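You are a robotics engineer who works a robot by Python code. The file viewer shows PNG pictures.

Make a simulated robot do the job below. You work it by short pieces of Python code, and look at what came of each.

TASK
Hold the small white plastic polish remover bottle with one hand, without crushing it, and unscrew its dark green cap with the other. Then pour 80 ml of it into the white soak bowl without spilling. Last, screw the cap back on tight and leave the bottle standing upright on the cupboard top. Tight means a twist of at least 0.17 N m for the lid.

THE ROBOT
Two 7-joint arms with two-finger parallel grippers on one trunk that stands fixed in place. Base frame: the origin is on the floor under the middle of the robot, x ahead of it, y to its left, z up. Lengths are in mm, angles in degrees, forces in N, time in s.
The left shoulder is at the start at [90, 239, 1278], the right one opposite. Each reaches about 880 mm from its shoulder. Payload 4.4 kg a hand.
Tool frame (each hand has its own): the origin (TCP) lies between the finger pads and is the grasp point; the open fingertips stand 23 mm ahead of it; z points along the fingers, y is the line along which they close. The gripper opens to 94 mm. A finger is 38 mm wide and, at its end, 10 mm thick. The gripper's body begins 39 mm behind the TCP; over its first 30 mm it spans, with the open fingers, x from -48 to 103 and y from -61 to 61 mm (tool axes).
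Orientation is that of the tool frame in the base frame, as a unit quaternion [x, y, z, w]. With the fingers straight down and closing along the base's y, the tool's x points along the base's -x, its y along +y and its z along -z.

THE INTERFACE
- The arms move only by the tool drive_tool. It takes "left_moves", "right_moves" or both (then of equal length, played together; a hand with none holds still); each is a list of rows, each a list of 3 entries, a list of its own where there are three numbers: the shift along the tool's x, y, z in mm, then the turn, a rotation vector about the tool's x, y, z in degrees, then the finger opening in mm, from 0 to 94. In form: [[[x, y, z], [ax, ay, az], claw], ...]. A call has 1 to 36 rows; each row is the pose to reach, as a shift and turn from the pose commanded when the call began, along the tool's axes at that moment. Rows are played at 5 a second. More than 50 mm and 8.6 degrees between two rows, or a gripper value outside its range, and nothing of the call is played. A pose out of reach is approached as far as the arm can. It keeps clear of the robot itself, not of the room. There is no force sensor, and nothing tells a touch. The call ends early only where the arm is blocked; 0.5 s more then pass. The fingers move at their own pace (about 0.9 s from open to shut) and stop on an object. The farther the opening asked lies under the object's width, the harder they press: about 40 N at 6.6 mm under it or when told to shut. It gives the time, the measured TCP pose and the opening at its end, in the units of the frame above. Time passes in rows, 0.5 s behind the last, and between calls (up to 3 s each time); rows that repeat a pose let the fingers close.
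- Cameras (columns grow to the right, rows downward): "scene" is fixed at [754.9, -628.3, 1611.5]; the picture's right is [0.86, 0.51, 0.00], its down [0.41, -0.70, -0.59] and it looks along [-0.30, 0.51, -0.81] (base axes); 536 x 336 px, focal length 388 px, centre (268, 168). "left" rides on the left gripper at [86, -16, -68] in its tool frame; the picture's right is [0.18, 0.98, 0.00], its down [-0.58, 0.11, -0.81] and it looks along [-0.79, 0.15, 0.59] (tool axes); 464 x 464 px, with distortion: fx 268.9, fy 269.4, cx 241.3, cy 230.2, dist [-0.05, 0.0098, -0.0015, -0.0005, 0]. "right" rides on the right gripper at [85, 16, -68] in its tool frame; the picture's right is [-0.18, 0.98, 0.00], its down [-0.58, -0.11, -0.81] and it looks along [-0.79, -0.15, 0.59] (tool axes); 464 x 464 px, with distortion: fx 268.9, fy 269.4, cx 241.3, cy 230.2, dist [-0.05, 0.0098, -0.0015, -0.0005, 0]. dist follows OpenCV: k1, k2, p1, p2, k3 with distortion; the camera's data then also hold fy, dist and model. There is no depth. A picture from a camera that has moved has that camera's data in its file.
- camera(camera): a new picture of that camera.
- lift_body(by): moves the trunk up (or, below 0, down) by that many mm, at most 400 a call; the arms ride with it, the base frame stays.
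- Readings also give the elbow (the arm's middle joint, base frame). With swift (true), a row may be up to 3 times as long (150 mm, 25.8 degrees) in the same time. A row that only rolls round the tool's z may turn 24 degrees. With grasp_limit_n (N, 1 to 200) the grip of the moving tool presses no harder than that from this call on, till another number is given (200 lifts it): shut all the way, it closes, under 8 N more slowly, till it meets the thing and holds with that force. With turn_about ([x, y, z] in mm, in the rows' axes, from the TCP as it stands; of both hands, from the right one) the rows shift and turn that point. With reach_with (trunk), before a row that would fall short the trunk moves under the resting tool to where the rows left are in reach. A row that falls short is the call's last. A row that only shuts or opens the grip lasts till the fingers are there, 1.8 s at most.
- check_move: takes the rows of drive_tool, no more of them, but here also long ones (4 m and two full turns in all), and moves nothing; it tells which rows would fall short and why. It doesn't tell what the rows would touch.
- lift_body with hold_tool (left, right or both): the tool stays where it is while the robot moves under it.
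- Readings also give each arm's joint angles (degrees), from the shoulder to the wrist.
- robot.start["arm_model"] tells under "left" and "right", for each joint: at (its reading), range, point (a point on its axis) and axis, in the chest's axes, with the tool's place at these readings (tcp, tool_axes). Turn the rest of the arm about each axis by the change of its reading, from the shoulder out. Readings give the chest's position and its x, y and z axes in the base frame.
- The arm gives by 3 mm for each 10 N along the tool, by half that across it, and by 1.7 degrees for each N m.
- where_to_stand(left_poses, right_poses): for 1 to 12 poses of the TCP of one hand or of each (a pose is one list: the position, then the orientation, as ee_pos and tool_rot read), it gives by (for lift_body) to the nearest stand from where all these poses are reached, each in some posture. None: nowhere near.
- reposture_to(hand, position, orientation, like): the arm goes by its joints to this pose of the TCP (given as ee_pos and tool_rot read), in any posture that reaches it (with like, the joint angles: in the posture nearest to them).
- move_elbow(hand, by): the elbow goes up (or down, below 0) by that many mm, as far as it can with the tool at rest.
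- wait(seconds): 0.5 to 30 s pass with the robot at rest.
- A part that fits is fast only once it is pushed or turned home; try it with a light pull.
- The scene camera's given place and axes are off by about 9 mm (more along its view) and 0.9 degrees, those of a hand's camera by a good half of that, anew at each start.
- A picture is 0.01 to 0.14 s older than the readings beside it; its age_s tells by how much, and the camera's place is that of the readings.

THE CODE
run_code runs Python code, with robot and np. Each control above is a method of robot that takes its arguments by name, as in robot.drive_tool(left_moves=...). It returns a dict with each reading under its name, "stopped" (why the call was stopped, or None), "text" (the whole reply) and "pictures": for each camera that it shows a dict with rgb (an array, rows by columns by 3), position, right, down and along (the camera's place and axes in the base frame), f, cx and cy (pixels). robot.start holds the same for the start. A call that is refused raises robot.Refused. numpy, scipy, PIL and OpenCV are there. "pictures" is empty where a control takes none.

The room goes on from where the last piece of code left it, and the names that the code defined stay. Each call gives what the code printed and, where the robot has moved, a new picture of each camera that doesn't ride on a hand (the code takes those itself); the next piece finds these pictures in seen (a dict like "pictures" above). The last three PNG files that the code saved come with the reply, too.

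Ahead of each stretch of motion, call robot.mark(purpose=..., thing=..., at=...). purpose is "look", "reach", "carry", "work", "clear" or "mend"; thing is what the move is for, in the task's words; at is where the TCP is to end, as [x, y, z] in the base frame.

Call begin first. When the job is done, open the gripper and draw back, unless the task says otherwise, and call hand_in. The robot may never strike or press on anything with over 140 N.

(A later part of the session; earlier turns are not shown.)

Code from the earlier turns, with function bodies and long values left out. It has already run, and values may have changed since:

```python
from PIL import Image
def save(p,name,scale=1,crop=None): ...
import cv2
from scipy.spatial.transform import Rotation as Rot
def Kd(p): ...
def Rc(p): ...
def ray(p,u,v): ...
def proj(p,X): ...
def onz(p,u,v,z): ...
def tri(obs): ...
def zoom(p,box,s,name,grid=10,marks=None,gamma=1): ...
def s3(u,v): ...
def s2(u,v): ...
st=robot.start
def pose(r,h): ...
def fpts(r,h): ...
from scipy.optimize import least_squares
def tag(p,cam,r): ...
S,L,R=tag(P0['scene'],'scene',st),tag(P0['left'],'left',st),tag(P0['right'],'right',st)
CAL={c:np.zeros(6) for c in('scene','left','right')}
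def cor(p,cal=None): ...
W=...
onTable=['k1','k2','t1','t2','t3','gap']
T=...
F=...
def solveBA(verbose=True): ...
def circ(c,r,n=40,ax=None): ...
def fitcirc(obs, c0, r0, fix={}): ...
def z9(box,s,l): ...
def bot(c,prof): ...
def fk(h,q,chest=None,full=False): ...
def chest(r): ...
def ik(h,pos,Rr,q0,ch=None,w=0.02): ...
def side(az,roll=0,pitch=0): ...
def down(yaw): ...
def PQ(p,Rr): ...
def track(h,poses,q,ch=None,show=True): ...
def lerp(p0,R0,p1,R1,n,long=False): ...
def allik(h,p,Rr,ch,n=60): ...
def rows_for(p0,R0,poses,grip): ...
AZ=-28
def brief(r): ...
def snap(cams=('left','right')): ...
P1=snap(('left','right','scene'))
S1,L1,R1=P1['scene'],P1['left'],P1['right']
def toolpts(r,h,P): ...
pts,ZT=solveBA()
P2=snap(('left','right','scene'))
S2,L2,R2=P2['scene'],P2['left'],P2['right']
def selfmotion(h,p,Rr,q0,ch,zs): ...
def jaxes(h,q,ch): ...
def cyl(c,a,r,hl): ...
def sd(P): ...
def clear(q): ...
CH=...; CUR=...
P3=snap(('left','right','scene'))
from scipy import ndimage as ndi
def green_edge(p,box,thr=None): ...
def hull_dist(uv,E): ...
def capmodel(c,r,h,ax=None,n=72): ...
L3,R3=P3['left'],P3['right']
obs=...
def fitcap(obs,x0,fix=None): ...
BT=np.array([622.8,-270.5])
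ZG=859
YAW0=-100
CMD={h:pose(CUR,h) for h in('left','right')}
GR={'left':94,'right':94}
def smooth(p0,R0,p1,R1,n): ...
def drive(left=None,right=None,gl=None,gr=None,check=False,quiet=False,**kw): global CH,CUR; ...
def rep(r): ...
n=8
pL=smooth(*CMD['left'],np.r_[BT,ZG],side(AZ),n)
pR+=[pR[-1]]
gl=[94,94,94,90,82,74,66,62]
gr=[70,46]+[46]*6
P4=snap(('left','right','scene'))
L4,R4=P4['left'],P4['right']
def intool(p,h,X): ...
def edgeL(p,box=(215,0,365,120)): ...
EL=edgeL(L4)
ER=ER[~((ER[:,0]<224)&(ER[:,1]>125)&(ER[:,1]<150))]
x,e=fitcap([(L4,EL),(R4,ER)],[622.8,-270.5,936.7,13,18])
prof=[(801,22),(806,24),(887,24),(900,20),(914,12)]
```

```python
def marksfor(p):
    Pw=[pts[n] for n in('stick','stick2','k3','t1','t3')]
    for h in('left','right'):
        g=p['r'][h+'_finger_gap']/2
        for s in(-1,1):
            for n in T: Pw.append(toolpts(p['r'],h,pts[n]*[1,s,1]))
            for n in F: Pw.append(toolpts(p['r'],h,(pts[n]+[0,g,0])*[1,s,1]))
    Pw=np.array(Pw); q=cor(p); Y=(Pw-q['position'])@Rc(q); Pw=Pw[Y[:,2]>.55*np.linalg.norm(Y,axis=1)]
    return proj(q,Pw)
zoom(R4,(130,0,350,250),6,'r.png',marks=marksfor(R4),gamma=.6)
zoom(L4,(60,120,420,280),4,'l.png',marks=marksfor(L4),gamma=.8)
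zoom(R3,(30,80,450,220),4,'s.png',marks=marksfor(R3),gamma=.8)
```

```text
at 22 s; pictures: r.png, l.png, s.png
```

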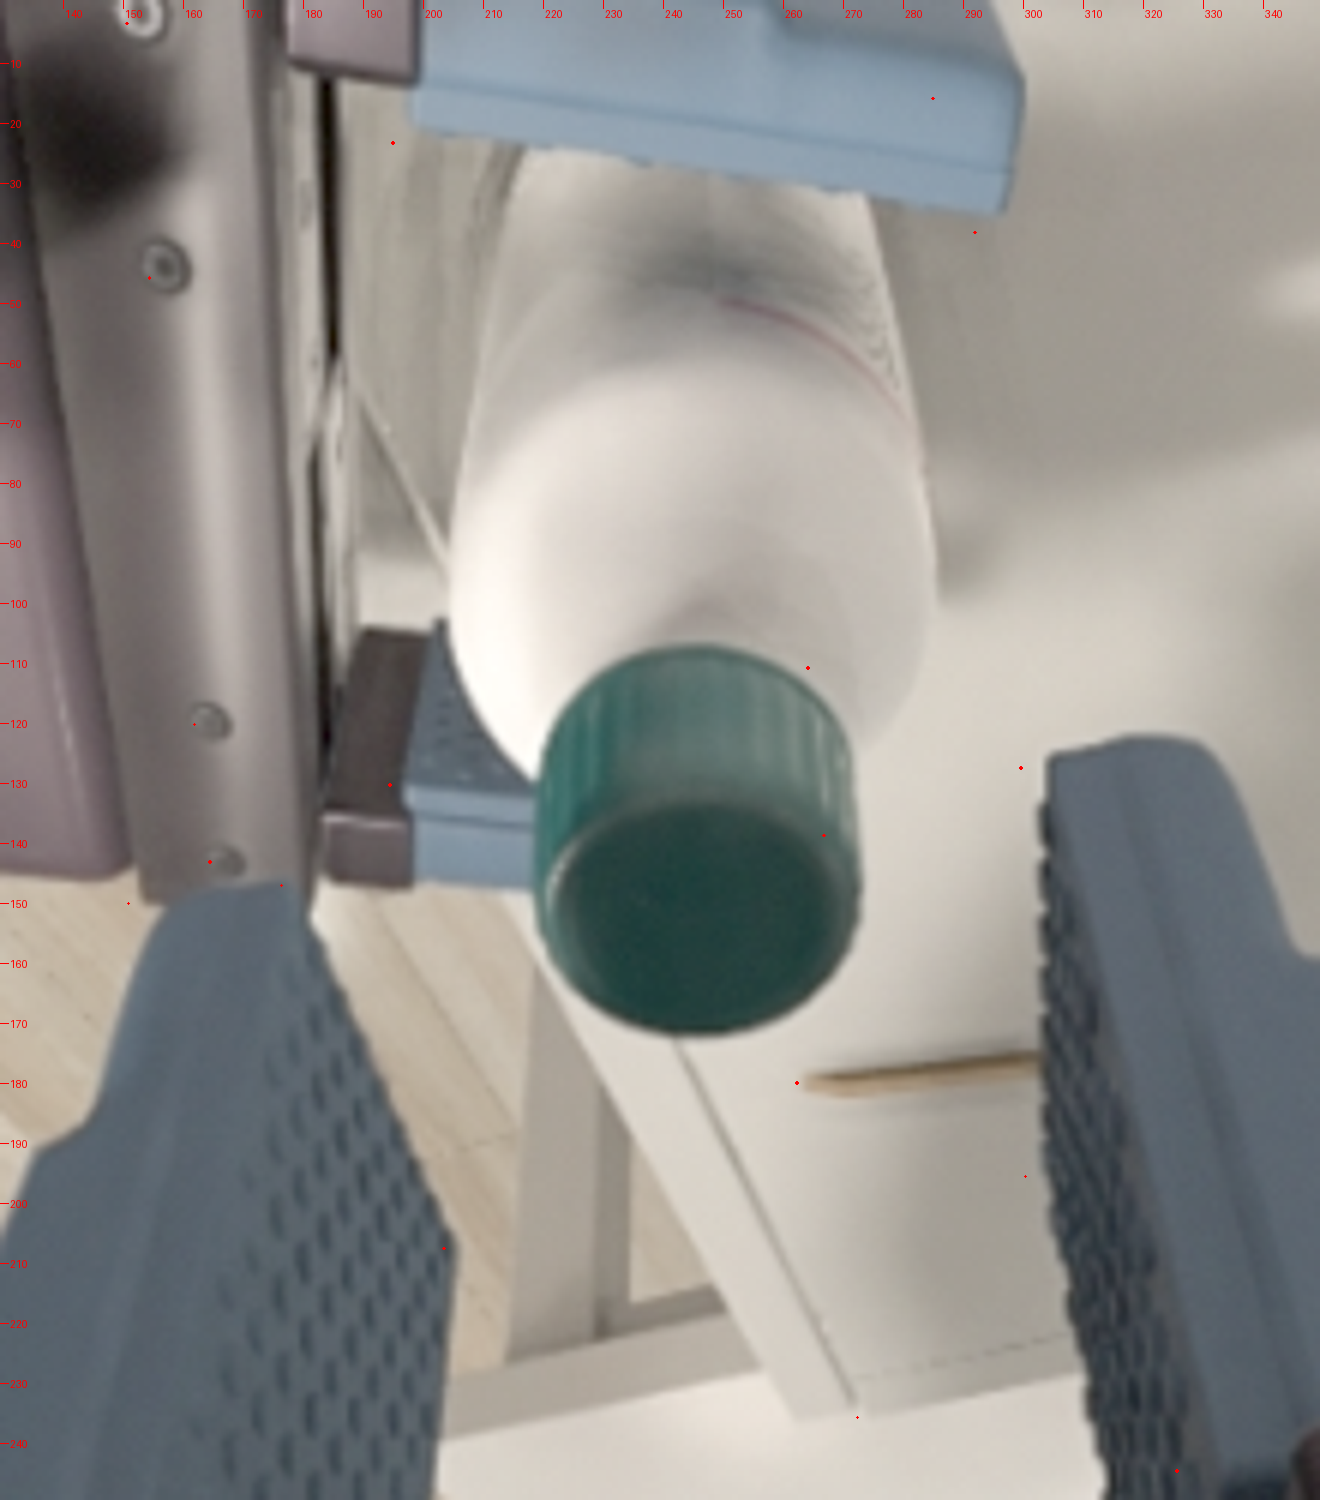

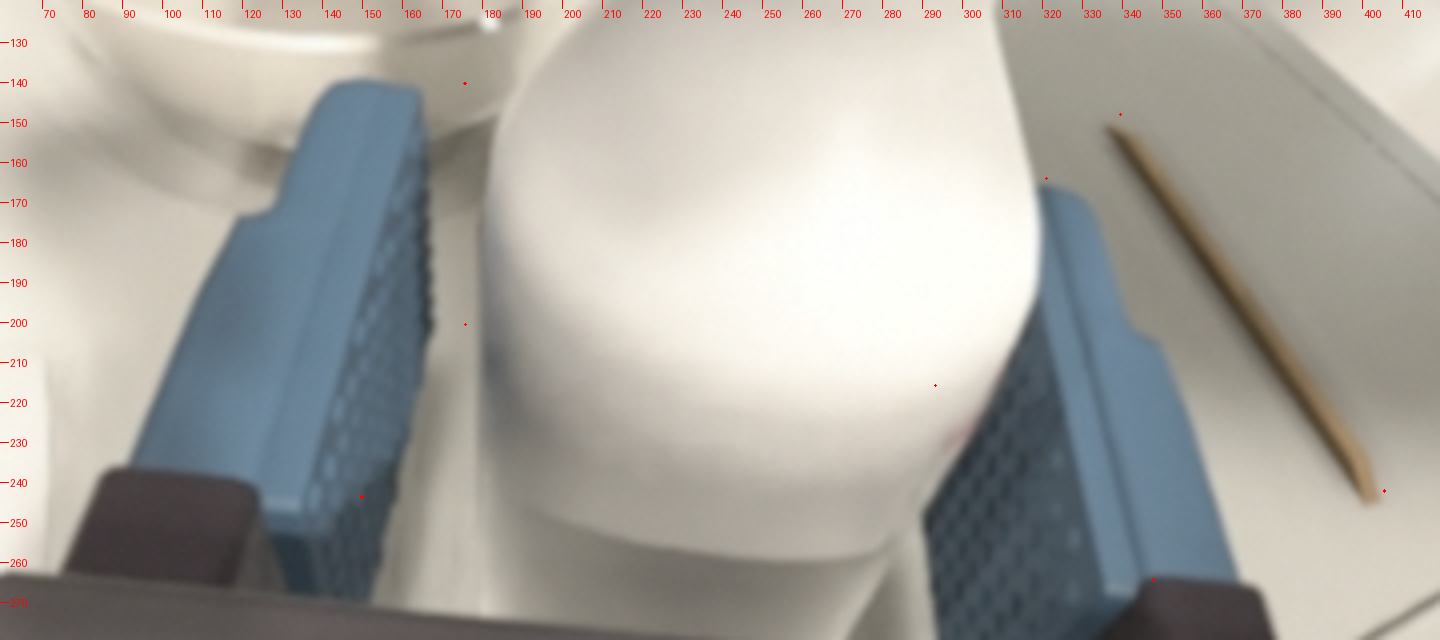

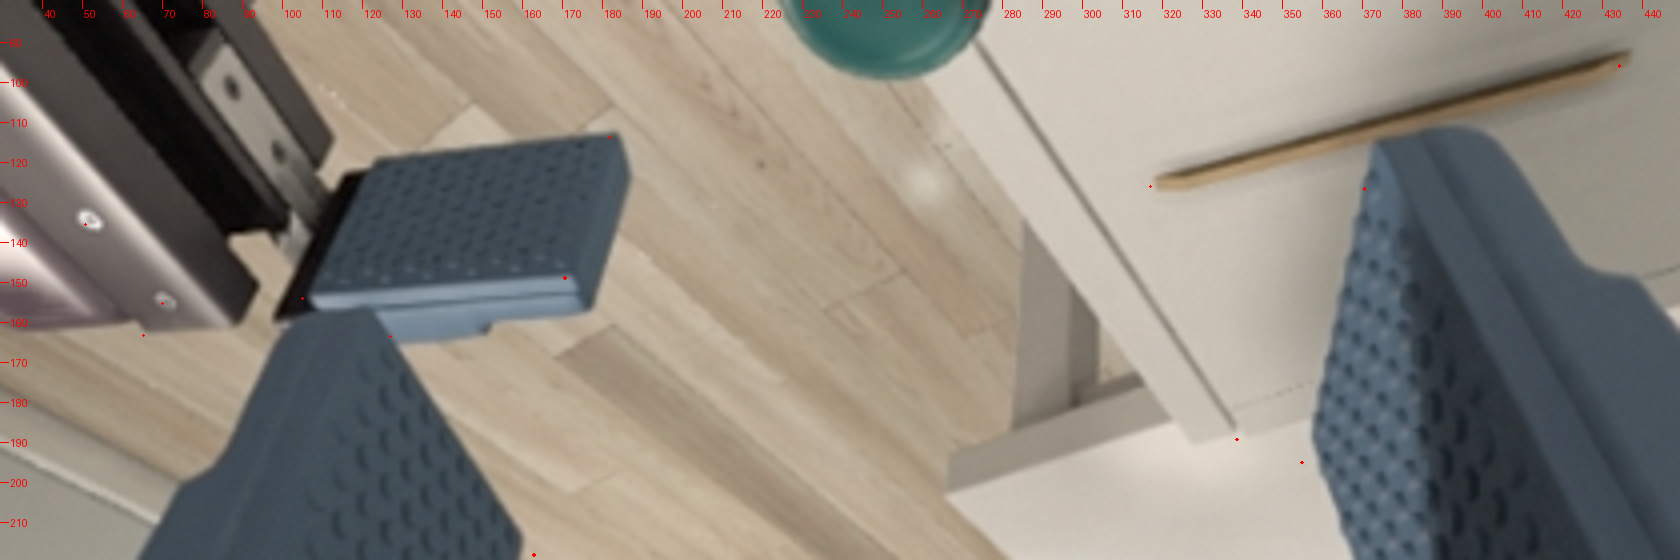

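```python
r_=robot.camera(camera='left'); print({k:v for k,v in r_.items() if k!='pictures'})
def ortho(M): U,_,Vt=np.linalg.svd(M); return U@Vt
MOUNT={}
for h,p in(('left',L),('right',R)):
    o,Rr=pose(st,h); MOUNT[h]=(Rr.inv().apply(p['position']-o),Rr.inv()*Rot.from_matrix(ortho(Rc(p)))); print(h,MOUNT[h][0],MOUNT[h][1].as_matrix().T)
def toolfrom(p):
    t,Rm=MOUNT[p['cam']]; Rr=Rot.from_matrix(ortho(Rc(p)))*Rm.inv(); return np.array(p['position'])-Rr.apply(t),Rr
for nm,PP in(('1',P1),('2',P2),('3',P3),('4',P4)):
    for h in('left','right'):
        o,Rr=toolfrom(PP[h]); o2,R2_=pose(PP[h]['r'],h); print(nm,h,o,o-o2,np.degrees((Rr*R2_.inv()).as_rotvec()))
for i in range(3):
    for h in('left','right'):
        p=tag(robot.camera(camera=h)['pictures'][h],h,CUR); o,Rr=toolfrom(p); print(h,o,np.degrees((Rr*CMD[h][1].inv()).as_rotvec()))
```

```text
{'stopped': None, 'text': 'taken', 'taken': ''}
left [ 84.7  -14.26 -68.23] [[ 0.18  0.98  0.  ]
 [-0.58  0.11 -0.81]
 [-0.79  0.15  0.59]]
right [ 84.47  16.71 -67.87] [[-0.19  0.98 -0.  ]
 [-0.58 -0.11 -0.81]
 [-0.79 -0.15  0.59]]
1 left [ 544.48 -226.23 1122.06] [ 0.38  4.17 -0.54] [-0.19  0.03 -0.04]
1 right [ 623.71 -269.79 1260.59] [ 1.21  1.21 -0.01] [ 0.13 -0.12  0.19]
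2 left [ 543.83 -227.19  917.5 ] [ 1.03  3.51 -0.6 ] [-0.17 -0.06 -0.19]
2 right [ 616.94 -283.81  996.4 ] [1.04 2.69 0.4 ] [0.06 0.01 0.02]
3 left [ 550.12 -230.13  913.16] [2.02 2.37 0.46] [-0.24 -0.16 -0.19]
3 right [ 622.15 -283.51 1005.1 ] [ 2.15  4.39 -0.3 ] [ 0.14 -0.26  0.44]
4 left [ 624.09 -266.45  858.76] [ 1.29  4.05 -1.14] [-0.05  0.02 -0.04]
4 right [ 625.31 -266.52  977.89] [1.71 1.28 1.09] [ 0.31 -0.07  0.22]
left [ 624.09 -266.45  858.76] [-0.02 -0.16 -0.11]
right [ 625.31 -266.52  977.89] [ 0.15 -0.06  0.4 ]
left [ 624.09 -266.45  858.76] [-0.02 -0.16 -0.11]
right [ 625.31 -266.52  977.89] [ 0.15 -0.06  0.4 ]
left [ 624.09 -266.45  858.76] [-0.02 -0.16 -0.11]
right [ 625.31 -266.52  977.89] [ 0.15 -0.06  0.4 ]
at 22 s; pictures: none, as the robot has not moved
```

```python
SN=[{'scene':S,'left':L,'right':R},P1,P2,P3,P4]
NOM={}
for h,t in(('left',[86,-16,-68.]),('right',[85,16,-68.])):
    Rs=Rot.concatenate([pose(PP[h]['r'],h)[1].inv()*Rot.from_matrix(ortho(Rc(PP[h]))) for PP in SN]).mean()
    ts=np.array([pose(PP[h]['r'],h)[1].inv().apply(PP[h]['position']-pose(PP[h]['r'],h)[0]) for PP in SN]); print(h,ts.mean(0),ts.std(0))
    NOM[h]=(np.array(t),Rs.as_matrix())
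MOUNT={h:(NOM[h][0],Rot.from_matrix(NOM[h][1])) for h in NOM}
def toolavg(PP,h):
    o,Rr=toolfrom(PP[h]); o2,R2_=pose(PP[h]['r'],h); return (o+o2)/2,Rot.concatenate([Rr,R2_]).mean().as_matrix()
def rv(v): return cv2.Rodrigues(np.radians(np.array(v,float)))[0]
def pj(cam,o,M,X):
    Y=(np.atleast_2d(X)-o)@M; x=Y[:,0]/Y[:,2]; y=Y[:,1]/Y[:,2]
    if cam=='scene': return np.stack([268+388.2*x,168+388.2*y],1)
    r2=x*x+y*y; k=1-.05*r2+.0098*r2*r2; p1,p2=-.0015,-.0005
    return np.stack([241.3+268.9*(x*k+2*p1*x*y+p2*(r2+2*x*x)),230.2+269.4*(y*k+p1*(r2+2*y*y)+2*p2*x*y)],1)
def normals(E):
    c=E.mean(0); t=np.roll(E,-2,0)-np.roll(E,2,0); ok=np.linalg.norm(t,axis=1)<14
    n=np.stack([t[:,1],-t[:,0]],1); n/=np.linalg.norm(n,axis=1)[:,None]+1e-9; n*=np.sign(((E-c)*n).sum(1))[:,None]
    return E[ok],n[ok]
def hullclean(E):
    d=hull_dist(E,E); return E[d<.6]
def edges(E): return normals(hullclean(E))
CE=[(2,'left',obs[0][1]),(2,'right',obs[1][1]),(3,'left',obs[2][1]),(3,'right',obs[3][1]),(1,'left',obs[4][1]),(0,'left',obs[5][1]),(0,'right',obs[6][1]),(0,'scene',obs[7][1]),(4,'left',EL),(4,'right',ER)]
CE=[(k,c,)+edges(E) for k,c,E in CE]
def sid(p): return [i for i,PP in enumerate(SN) if PP[p['cam']] is p][0]
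WO={n:[(sid(p),p['cam'],u,v) for p,u,v in W[n]] for n in W if n not in('cap','t2')}
WO['stick']+=[(4,'right',263.6,180),(4,'left',402.3,244.3),(3,'right',318.3,125)]
WO['stick2']+=[(4,'left',336.5,151),(3,'right',437,93.3),(2,'left',305,141),(3,'left',308.5,140)]
WO['k3']+=[(4,'right',272.5,234.8),(3,'right',339,187.5)]
TO={n:[(sid(p),p['cam'],h,s,u,v) for p,h,s,u,v in D[n]] for D in(T,F) for n in D}
TO['scr_i']+=[(4,'right','left',-1,157.2,43.7),(4,'right','left',1,164.4,119.7),(3,'right','left',1,51.8,134.3)]
TO['scr_o']+=[(4,'right','left',-1,153,1.6),(4,'right','left',1,166.8,143),(3,'right','left',1,70.5,154.6)]
TO['tipx+']+=[(4,'right','left',-1,297,35.3),(4,'right','right',1,304.3,125),(4,'right','right',-1,178.5,146.2),(4,'left','left',-1,164.3,141.8),(3,'right','left',1,173,148.3)]
TO['tipx-']+=[(4,'right','right',-1,205.8,206.3),(4,'left','left',-1,167.3,201),(3,'right','left',1,183.8,112.5)]
TO['base+']+=[(4,'right','left',-1,198,21),(4,'right','left',1,196.5,130.3),(4,'left','left',-1,134.5,245.5),(4,'left','left',1,335.5,266),(3,'right','left',1,107,153)]
wn=list(WO);tn=list(TO)
TA=[{h:toolavg(PP,h) for h in('left','right')} for PP in SN]
S0=(np.array(S['position']),ortho(Rc(S)))
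def unpack(x):
    cal={'scene':x[:6],'left':x[6:12],'right':x[12:18]}; i=18
    dp=x[i:i+12*len(SN)].reshape(-1,2,6); i+=dp.size
    P=dict(zip(wn+tn,x[i:-6].reshape(-1,3))); return cal,dp,P,x[-6],x[-5:]
def geo(cal,dp):
    TP={};CP={}
    for k in range(len(SN)):
        CP[k,'scene']=(S0[0]+S0[1]@cal['scene'][:3],S0[1]@rv(cal['scene'][3:]))
        for j,h in enumerate(('left','right')):
            o,M=TA[k][h]; o=o+dp[k,j,:3]; M=rv(dp[k,j,3:])@M; TP[k,h]=(o,M)
            t,Rm=NOM[h]; CP[k,h]=(o+M@(t+Rm@cal[h][:3]),M@Rm@rv(cal[h][3:]))
    return TP,CP
def resBA(x,lab=None):
    cal,dp,P,zt,cap=unpack(x); TP,CP=geo(cal,dp); out=[]
    def add(n,v):
        out.append(np.ravel(v))
        if lab is not None: lab.append((n,np.round(np.ravel(v),1)))
    add('ps',cal['scene']/np.array([8,8,12,.7,.7,.7]))
    for h in('left','right'): add('p'+h,cal[h]/np.array([4,4,8,.5,.5,.5]))
    for k in range(len(SN)): add('dp%d'%k,dp[k]/np.array([.9,.9,.9,.13,.13,.13]))
    for n in wn:
        for k,c,u,v in WO[n]: add(f'{n} {k} {c}',(pj(c,*CP[k,c],P[n])[0]-[u,v])/.6)
        if n in onTable: add(n+'z',(P[n][2]-zt))
    for n in tn:
        for k,c,h,s,u,v in TO[n]:
            q=P[n].copy(); q[1]=s*(q[1]+(n in F)*SN[k][c]['r'][h+'_finger_gap']/2); o,M=TP[k,h]
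            add(f'{n} {k} {c}',(pj(c,*CP[k,c],o+M@q)[0]-[u,v])/(.7 if n in F else .4))
    add('f1',(P['tipx+']-[18.5,0,22.7])/np.array([.6,.7,.6]))
    add('f3',np.array([P['tipx+'][0]+P['tipx-'][0],P['tipx+'][2]-P['tipx-'][2],P['tipx+'][1]-P['tipx-'][1],P['base+'][1]-P['tipx+'][1],P['base+'][0]-P['tipx+'][0]])/np.array([.1,.1,.1,.5,.5]))
    CM=capmodel(cap[:3],cap[3],cap[4])
    for k,c,E,N in CE:
        uv=pj(c,*CP[k,c],CM); add(f'cap {k} {c}',((E*N).sum(1)-(N@uv.T).max(1)+.4)/(.5*np.sqrt(len(E)/8)))
    return np.concatenate(out)
x0=np.concatenate([CAL['scene'],CAL['left'],CAL['right'],np.zeros(12*len(SN))]+[pts[n] for n in wn+tn]+[[ZT],[622.8,-270.5,936.7,13,18]])
sol=least_squares(resBA,x0,loss='soft_l1',x_scale='jac',max_nfev=40)
cal,dp,PT,ZT,cap=unpack(sol.x); lab=[];resBA(sol.x,lab); TP,CP=geo(cal,dp)
sdv=np.sqrt(np.diag(np.linalg.inv(sol.jac.T@sol.jac))); 
print(sol.cost,cal,unpack(sdv)[0],ZT,cap,sdv[-6:]); print(dp); print({n:PT[n] for n in tn})
print([l for l in lab if np.max(np.abs(l[1]))>1.8])
for h in('left','right'):
    o,M=TP[4,h]; print(h,o,'cap in tool',M.T@(cap[:3]-o),'cmd',CMD[h][0])
```

```text
left [ 84.21 -17.46 -68.82] [0.49 1.62 0.72]
right [ 86.53  16.72 -68.46] [1.63 0.69 0.54]
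56.23976958906243 {'scene': array([13.63, -6.92,  2.09,  0.56,  0.29,  0.38]), 'left': array([ 3.79,  0.6 , -4.32,  0.23, -0.19, -0.33]), 'right': array([-2.65,  1.38,  9.43, -0.27, -0.05,  0.13])} {'scene': array([3.22, 2.88, 2.25, 0.2 , 0.23, 0.12]), 'left': array([0.15, 0.49, 0.63, 0.11, 0.08, 0.07]), 'right': array([0.14, 0.47, 0.57, 0.1 , 0.09, 0.06])} 799.3172613925717 [ 622.45 -271.63  935.58   13.21   17.63] [1.38 0.41 0.4  0.49 0.08 0.21]
[[[-0.95  0.02 -0.08  0.03  0.14 -0.01]
  [ 0.48  0.6  -0.03  0.05 -0.04 -0.06]]

 [[-0.34 -0.05  0.85 -0.01  0.02 -0.04]
  [-0.07 -0.23 -0.18 -0.   -0.02  0.03]]

 [[ 0.19 -0.21 -0.02  0.02 -0.03  0.07]
  [ 0.68 -0.25 -0.13  0.   -0.   -0.  ]]

 [[ 0.13  0.24 -0.17  0.01 -0.03  0.04]
  [-0.13  0.96 -0.45 -0.07  0.03  0.04]]

 [[-0.03 -0.87  0.15 -0.05  0.1  -0.08]
  [-0.14 -0.17  0.21  0.01 -0.02 -0.02]]]
{'scr_o': array([ 26.59,  39.25, -48.11]), 'scr_i': array([ 26.56,  21.55, -48.06]), 'railc': array([ 26.38,  46.6 , -58.25]), 'tipx+': array([18.38,  0.98, 23.2 ]), 'tipx-': array([-18.37,   0.99,  23.2 ]), 'base+': array([ 18.75,   0.76, -28.04])}
[('cap 0 scene', array([ 0.1, -0.1, -0.2, -1. ,  0.3,  0.2,  0. , -0.2,  0.3, -0.4,  0.2, -0.1, -0. , -0. , -0.1, -0.2, -1.5, -2.3, -0.7, -0.9]))]
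left [ 622.93 -269.91  858.76] cap in tool [76.82  1.68  0.42] cmd [ 622.8 -270.5  859. ]
right [ 624.45 -267.68  977.6 ] cap in tool [-4.19 -1.32 42.03] cmd [ 622.8 -270.5  978. ]
at 22 s; pictures: none, as the robot has not moved
```

```python
CAM={h:(NOM[h][0]+NOM[h][1]@cal[h][:3],NOM[h][1]@rv(cal[h][3:])) for h in('left','right')}
SC=CP[0,'scene']; CR,CHT=cap[3],cap[4]
def view(PP,c):
    if c=='scene': return SC
    o,M=toolavg(PP,c); return o+M@CAM[c][0],M@CAM[c][1]
UPL=Rot.from_matrix(np.array([[0,0,1.],[0,1,0],[-1,0,0]]))   # cap axis -> left tool +x
UPR=Rot.from_euler('x',180,degrees=True)                       # cap axis -> right tool -z
def cap_in_tool(p,E,x0,ax=None):
    h=p['cam']; E,N=edges(E); ax=ax or (UPL if h=='left' else UPR)
    def res(x): return (E*N).sum(1)-(N@pj(h,*CAM[h],capmodel(x,CR,CHT,ax)).T).max(1)+.4
    s=least_squares(res,x0,loss='soft_l1',f_scale=.4); return s.x,np.median(np.abs(s.fun))
print(cap_in_tool(L4,EL,[77,0,0]),cap_in_tool(R4,ER,[-4,0,42]))
tgt=CMD['left'][0]+CMD['left'][1].apply([0,1.6,0])
robot.mark(purpose='reach',thing='polish remover bottle',at=[float(v) for v in tgt])
r=drive([(tgt,side(AZ)),(tgt,side(AZ))],gl=[56,0],grasp_limit_n=12)
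P5=snap(('left','right','scene'))
L5,R5=P5['left'],P5['right']
EL5=edgeL(L5,(205,0,375,122)); ER5=green_edge(R5,(208,95,284,182)); ER5=ER5[~((ER5[:,0]<226)&(ER5[:,1]>122)&(ER5[:,1]<152))]
cl,e=cap_in_tool(L5,EL5,[77,0,0]);cr,e2=cap_in_tool(R5,ER5,[-4,0,42]); print(cl,e,cr,e2)
zoom(L5,(100,0,400,290),3,'l.png',marks=pj('left',*CAM['left'],capmodel(cl,CR,CHT,UPL,24)))
zoom(R5,(150,0,340,200),5,'r.png',marks=pj('right',*CAM['right'],capmodel(cr,CR,CHT,UPR,24)))
```

```text
(array([76.88,  1.68,  0.32]), np.float64(0.36452312170762724)) (array([-3.7 , -1.26, 41.47]), np.float64(0.15718741878237097))
t 24.0 stopped None []
  left [ 621.7 -271.2  858.6] err [-0.35  0.71 -0.4 ] rot err(base) [-0.02 -0.08  0.03] gap 46.5 q [116.2, 8.8, -100.9, 91.3, -14.6, -84.5, -66.8] elbow [567.8, 110.0, 1001.2]
  right [ 624.1 -268.1  976.1] err [ 1.3  2.4 -1.9] rot err(base) [-0.16  0.01  0.1 ] gap 46.1 q [109.6, 89.1, -66.8, 122.0, 99.6, -89.0, 159.4] elbow [419.7, -550.3, 1141.5]
[77.43 -0.04 -0.33] 0.37482581192700193 [-4.11 -1.77 40.57] 0.19158075384204343
at 24 s; pictures: scene, l.png, r.png
```

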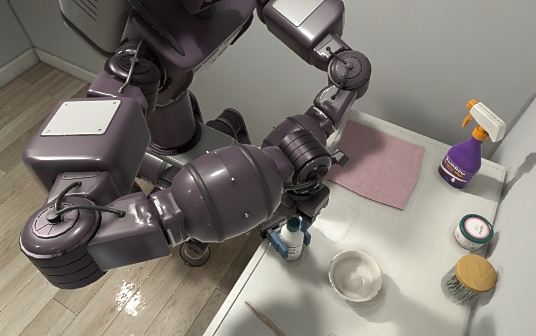

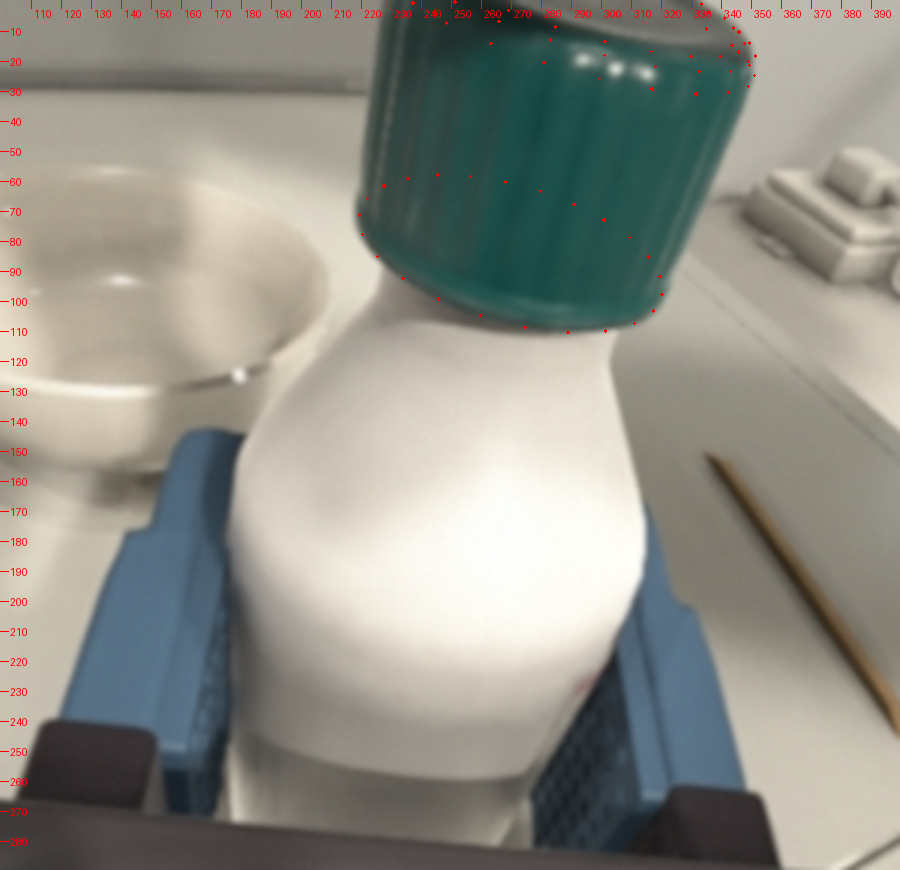

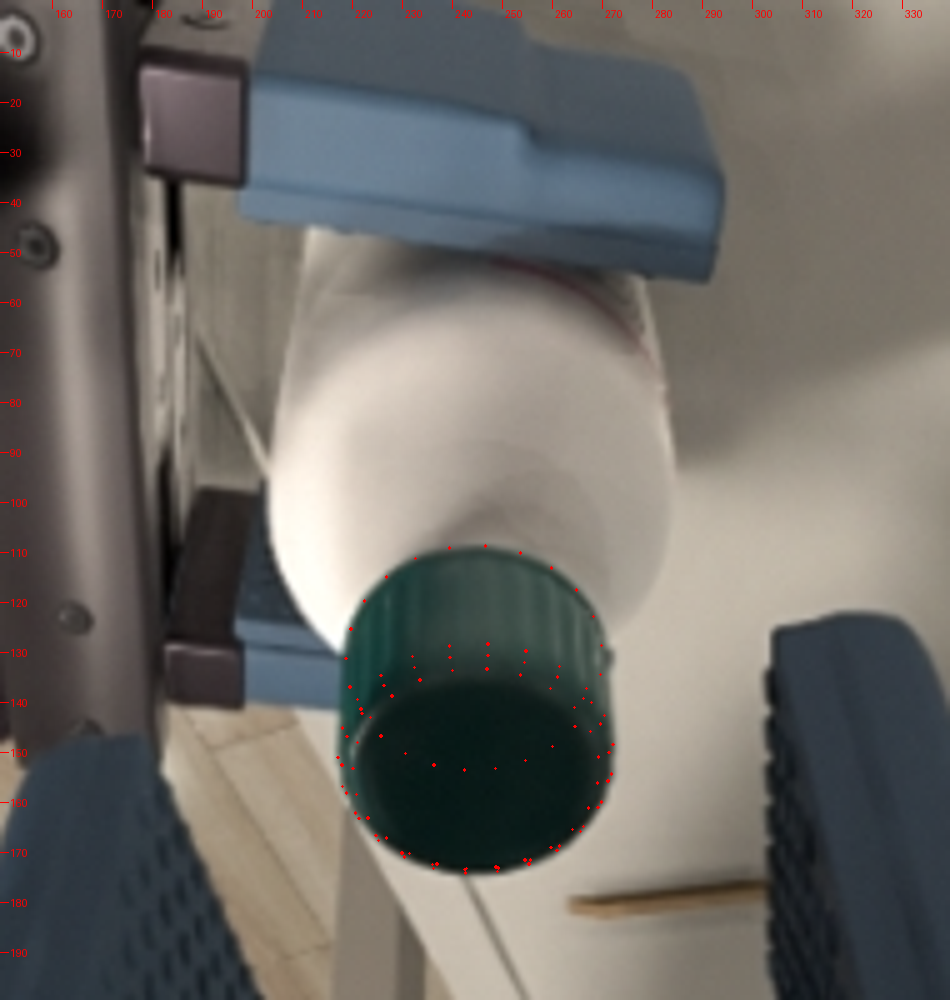

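```python
tgt=CMD['right'][0]+CMD['right'][1].apply([-4.4,-1.7,33.3])
robot.mark(purpose='reach',thing='dark green cap',at=[float(v) for v in tgt])
p0=CMD['right'][0]; ps=[(np.r_[p0[:2]+(tgt-p0)[:2]*a,p0[2]+(tgt-p0)[2]*b],down(YAW0)) for a,b in((.6,.3),(1,.7),(1,1))]
r=drive(right=ps,gr=[42,38,35])
P6=snap(('left','right','scene'))
L6,R6=P6['left'],P6['right']
zoom(L6,(100,0,464,290),3,'l.png',marks=pj('left',*CAM['left'],capmodel(cl,CR,CHT,UPL,24)))
zoom(R6,(150,60,350,280),5,'r.png',marks=pj('right',*CAM['right'],capmodel([0,0,7.7],CR,CHT,UPR,24)),gamma=.7)
```

```text
t 25.1 stopped None []
  left [ 621.8 -271.2  858.9] err [-0.25  0.71 -0.1 ] rot err(base) [ 0.04 -0.18 -0.07] gap 46.5 q [116.2, 8.8, -100.9, 91.3, -14.6, -84.5, -66.8] elbow [567.8, 110.0, 1001.2]
  right [ 621.8 -272.6  942.6] err [ 1.44  1.94 -2.1 ] rot err(base) [0.  0.  0.1] gap 35.3 q [105.9, 89.2, -68.0, 122.8, 96.2, -85.5, 159.4] elbow [420.3, -556.7, 1128.3]
at 25 s; pictures: scene, l.png, r.png
```

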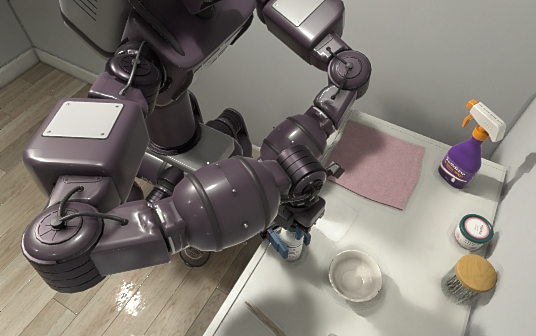

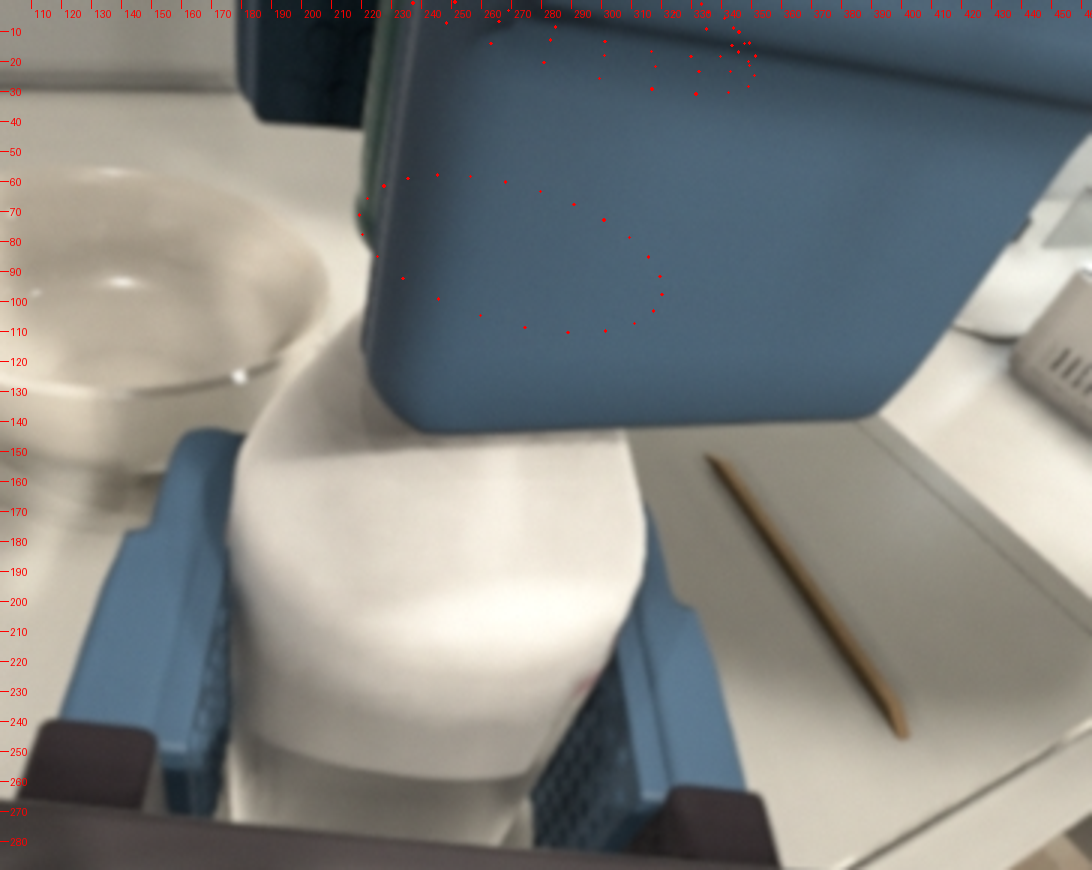

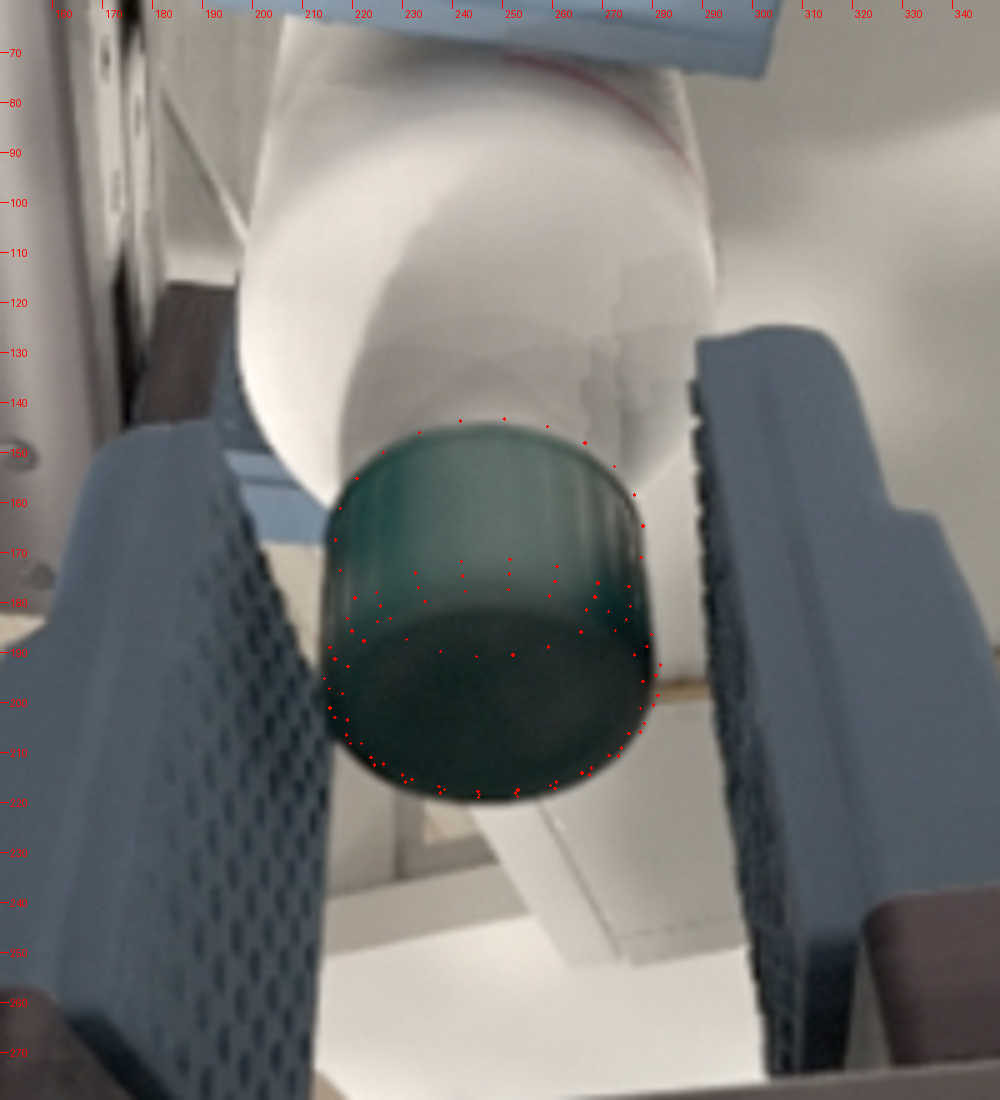

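```python
CAPP=CMD['right'][0]+CMD['right'][1].apply([-.35,-.3,0])
robot.mark(purpose='reach',thing='dark green cap',at=[float(v) for v in CAPP])
r=drive(right=[(CAPP,down(YAW0))],gr=0)
P7=snap()
PITCH=3.0
def screwpose(a): return (CAPP+[0,0,PITCH*a/360],down(YAW0+a))
robot.mark(purpose='work',thing='dark green cap',at=[float(v) for v in screwpose(60)[0]])
r=drive(right=[screwpose(a) for a in(4,10,18,26,34.5,43,51.5,60)])
P8=snap()
def side2(ps,name,box=(0,0,464,300),s=2,gamma=1):
    ims=[Image.fromarray((255*(p['rgb']/255.)**gamma).astype(np.uint8)).crop(box) for p in ps]; w,h=ims[0].size
    o=Image.new('RGB',(w*len(ims),h)); [o.paste(im,(i*w,0)) for i,im in enumerate(ims)]
    o.resize((int(o.width*s),int(o.height*s)),Image.BICUBIC).save(name)
side2([P7['left'],P8['left']],'l.png',(130,0,400,290),3); side2([P7['right'],P8['right']],'r.png',(140,0,360,280),3.5,.7)
```

```text
t 25.8 stopped None []
  left [ 622.1 -271.1  858.6] err [ 0.05  0.81 -0.4 ] rot err(base) [ 0.04 -0.18  0.08] gap 46.5 q [116.2, 8.8, -100.9, 91.3, -14.7, -84.5, -66.7] elbow [567.8, 110.0, 1001.2]
  right [ 622.3 -273.   942.2] err [ 2.29  1.83 -2.5 ] rot err(base) [-0.16  0.01  0.1 ] gap 26.8 q [105.8, 89.2, -68.0, 122.9, 96.1, -85.5, 159.4] elbow [420.3, -556.7, 1128.3]
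t 27.9 stopped None []
  left [ 621.5 -271.2  858.4] err [-0.55  0.71 -0.6 ] rot err(base) [ 0.2  -0.22 -0.07] gap 45.7 q [116.2, 8.7, -101.0, 91.3, -14.5, -84.6, -67.0] elbow [570.2, 104.3, 997.5]
  right [ 622.  -273.   942.1] err [ 1.99  1.83 -3.1 ] rot err(base) [-0.33 -0.24  0.38] gap 26.5 q [104.6, 89.2, -66.4, 123.2, 95.7, -85.9, 99.4] elbow [418.0, -552.7, 1125.7]
at 28 s; pictures: scene, l.png, r.png
```

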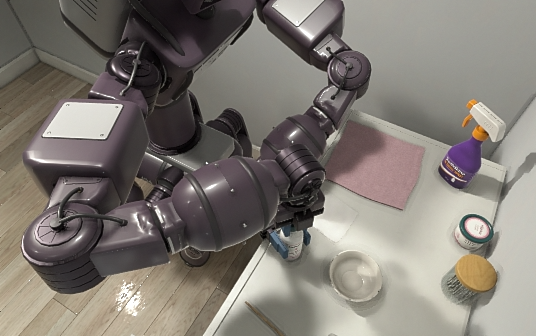

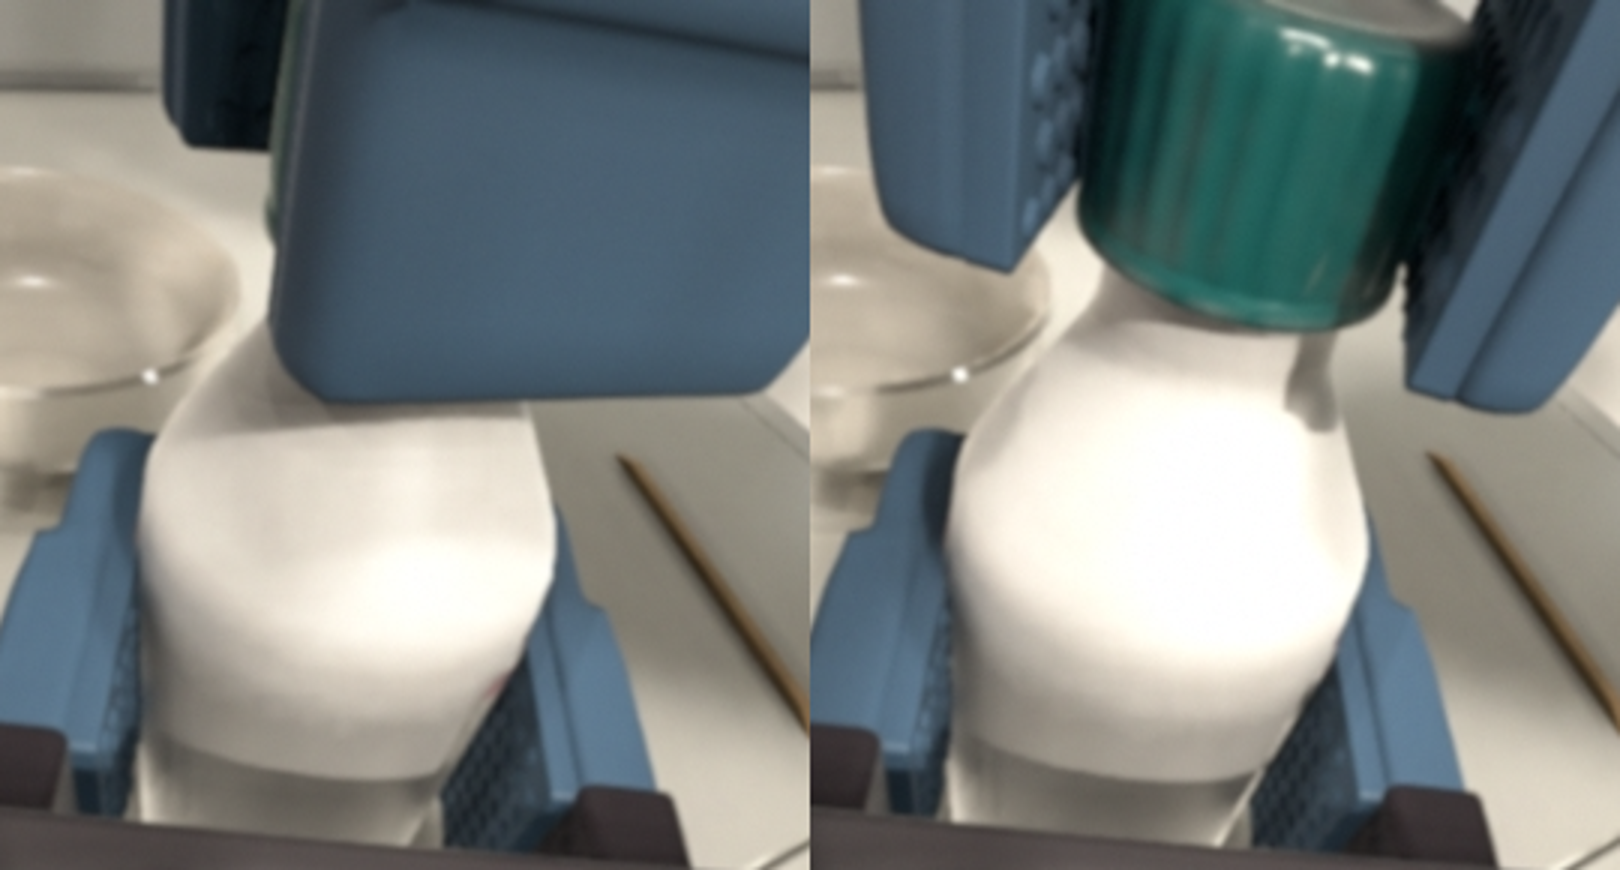

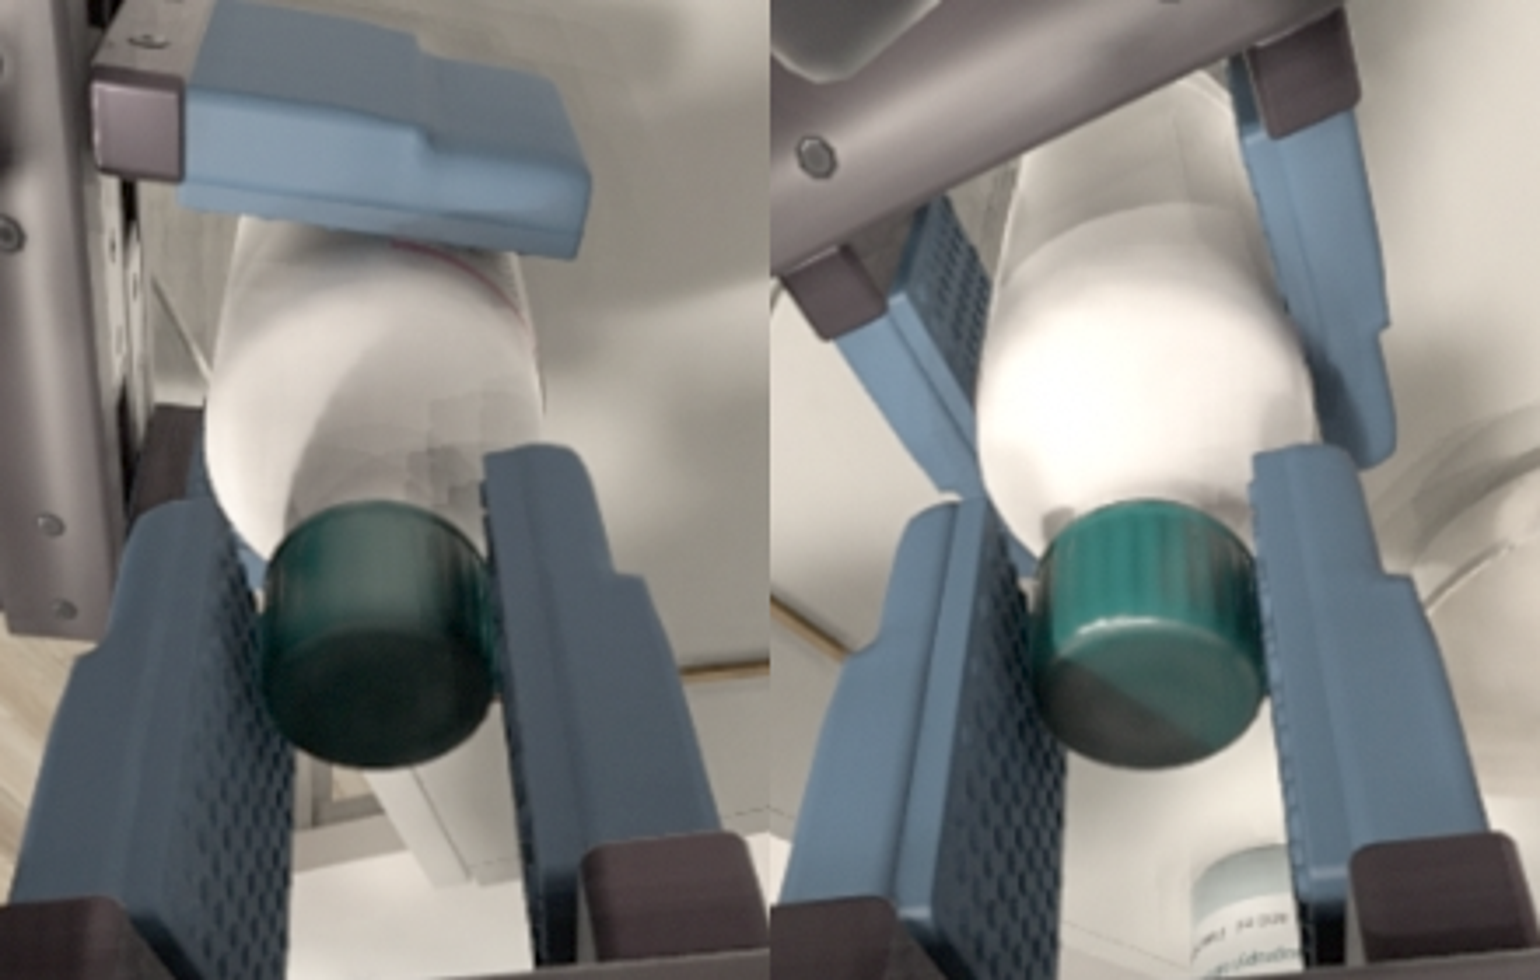

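```python
S8=tag(robot.camera(camera='scene')['pictures']['scene'],'scene',CUR)
side2([P6['scene'],S8],'s.png',(265,210,320,270),14)
side2([P5['left'],P8['left']],'l.png',(205,50,335,270),6,1.3)
side2([P7['right'],P8['right']],'r.png',(190,10,310,230),6,1.2)
print(cap_in_tool(P8['left'],(lambda E:E[(E[:,1]>80)&(E[:,0]>223)&(E[:,0]<322)])(green_edge(P8['left'],(220,40,327,122))),[77,0,0]))
for nm,p in(('5',P5['left']),('8',P8['left'])):
    a=p['rgb'].astype(float); col=a[100:122,280:292].mean(1); print(nm,np.round(col[:,0]))
```

```text
(array([75.02,  1.17,  4.14]), np.float64(0.1193730901387049))
5 [ 40.  52.  61.  63.  60.  60.  64.  69.  70.  75. 100. 139. 174. 196. 207. 211. 213. 214. 216. 217. 218. 218.]
8 [ 50.  61.  67.  67.  65.  68.  73.  77.  76.  79. 102. 139. 173. 198. 210. 214. 215. 216. 216. 216. 216. 214.]
at 28 s; pictures: s.png, l.png, r.png
```

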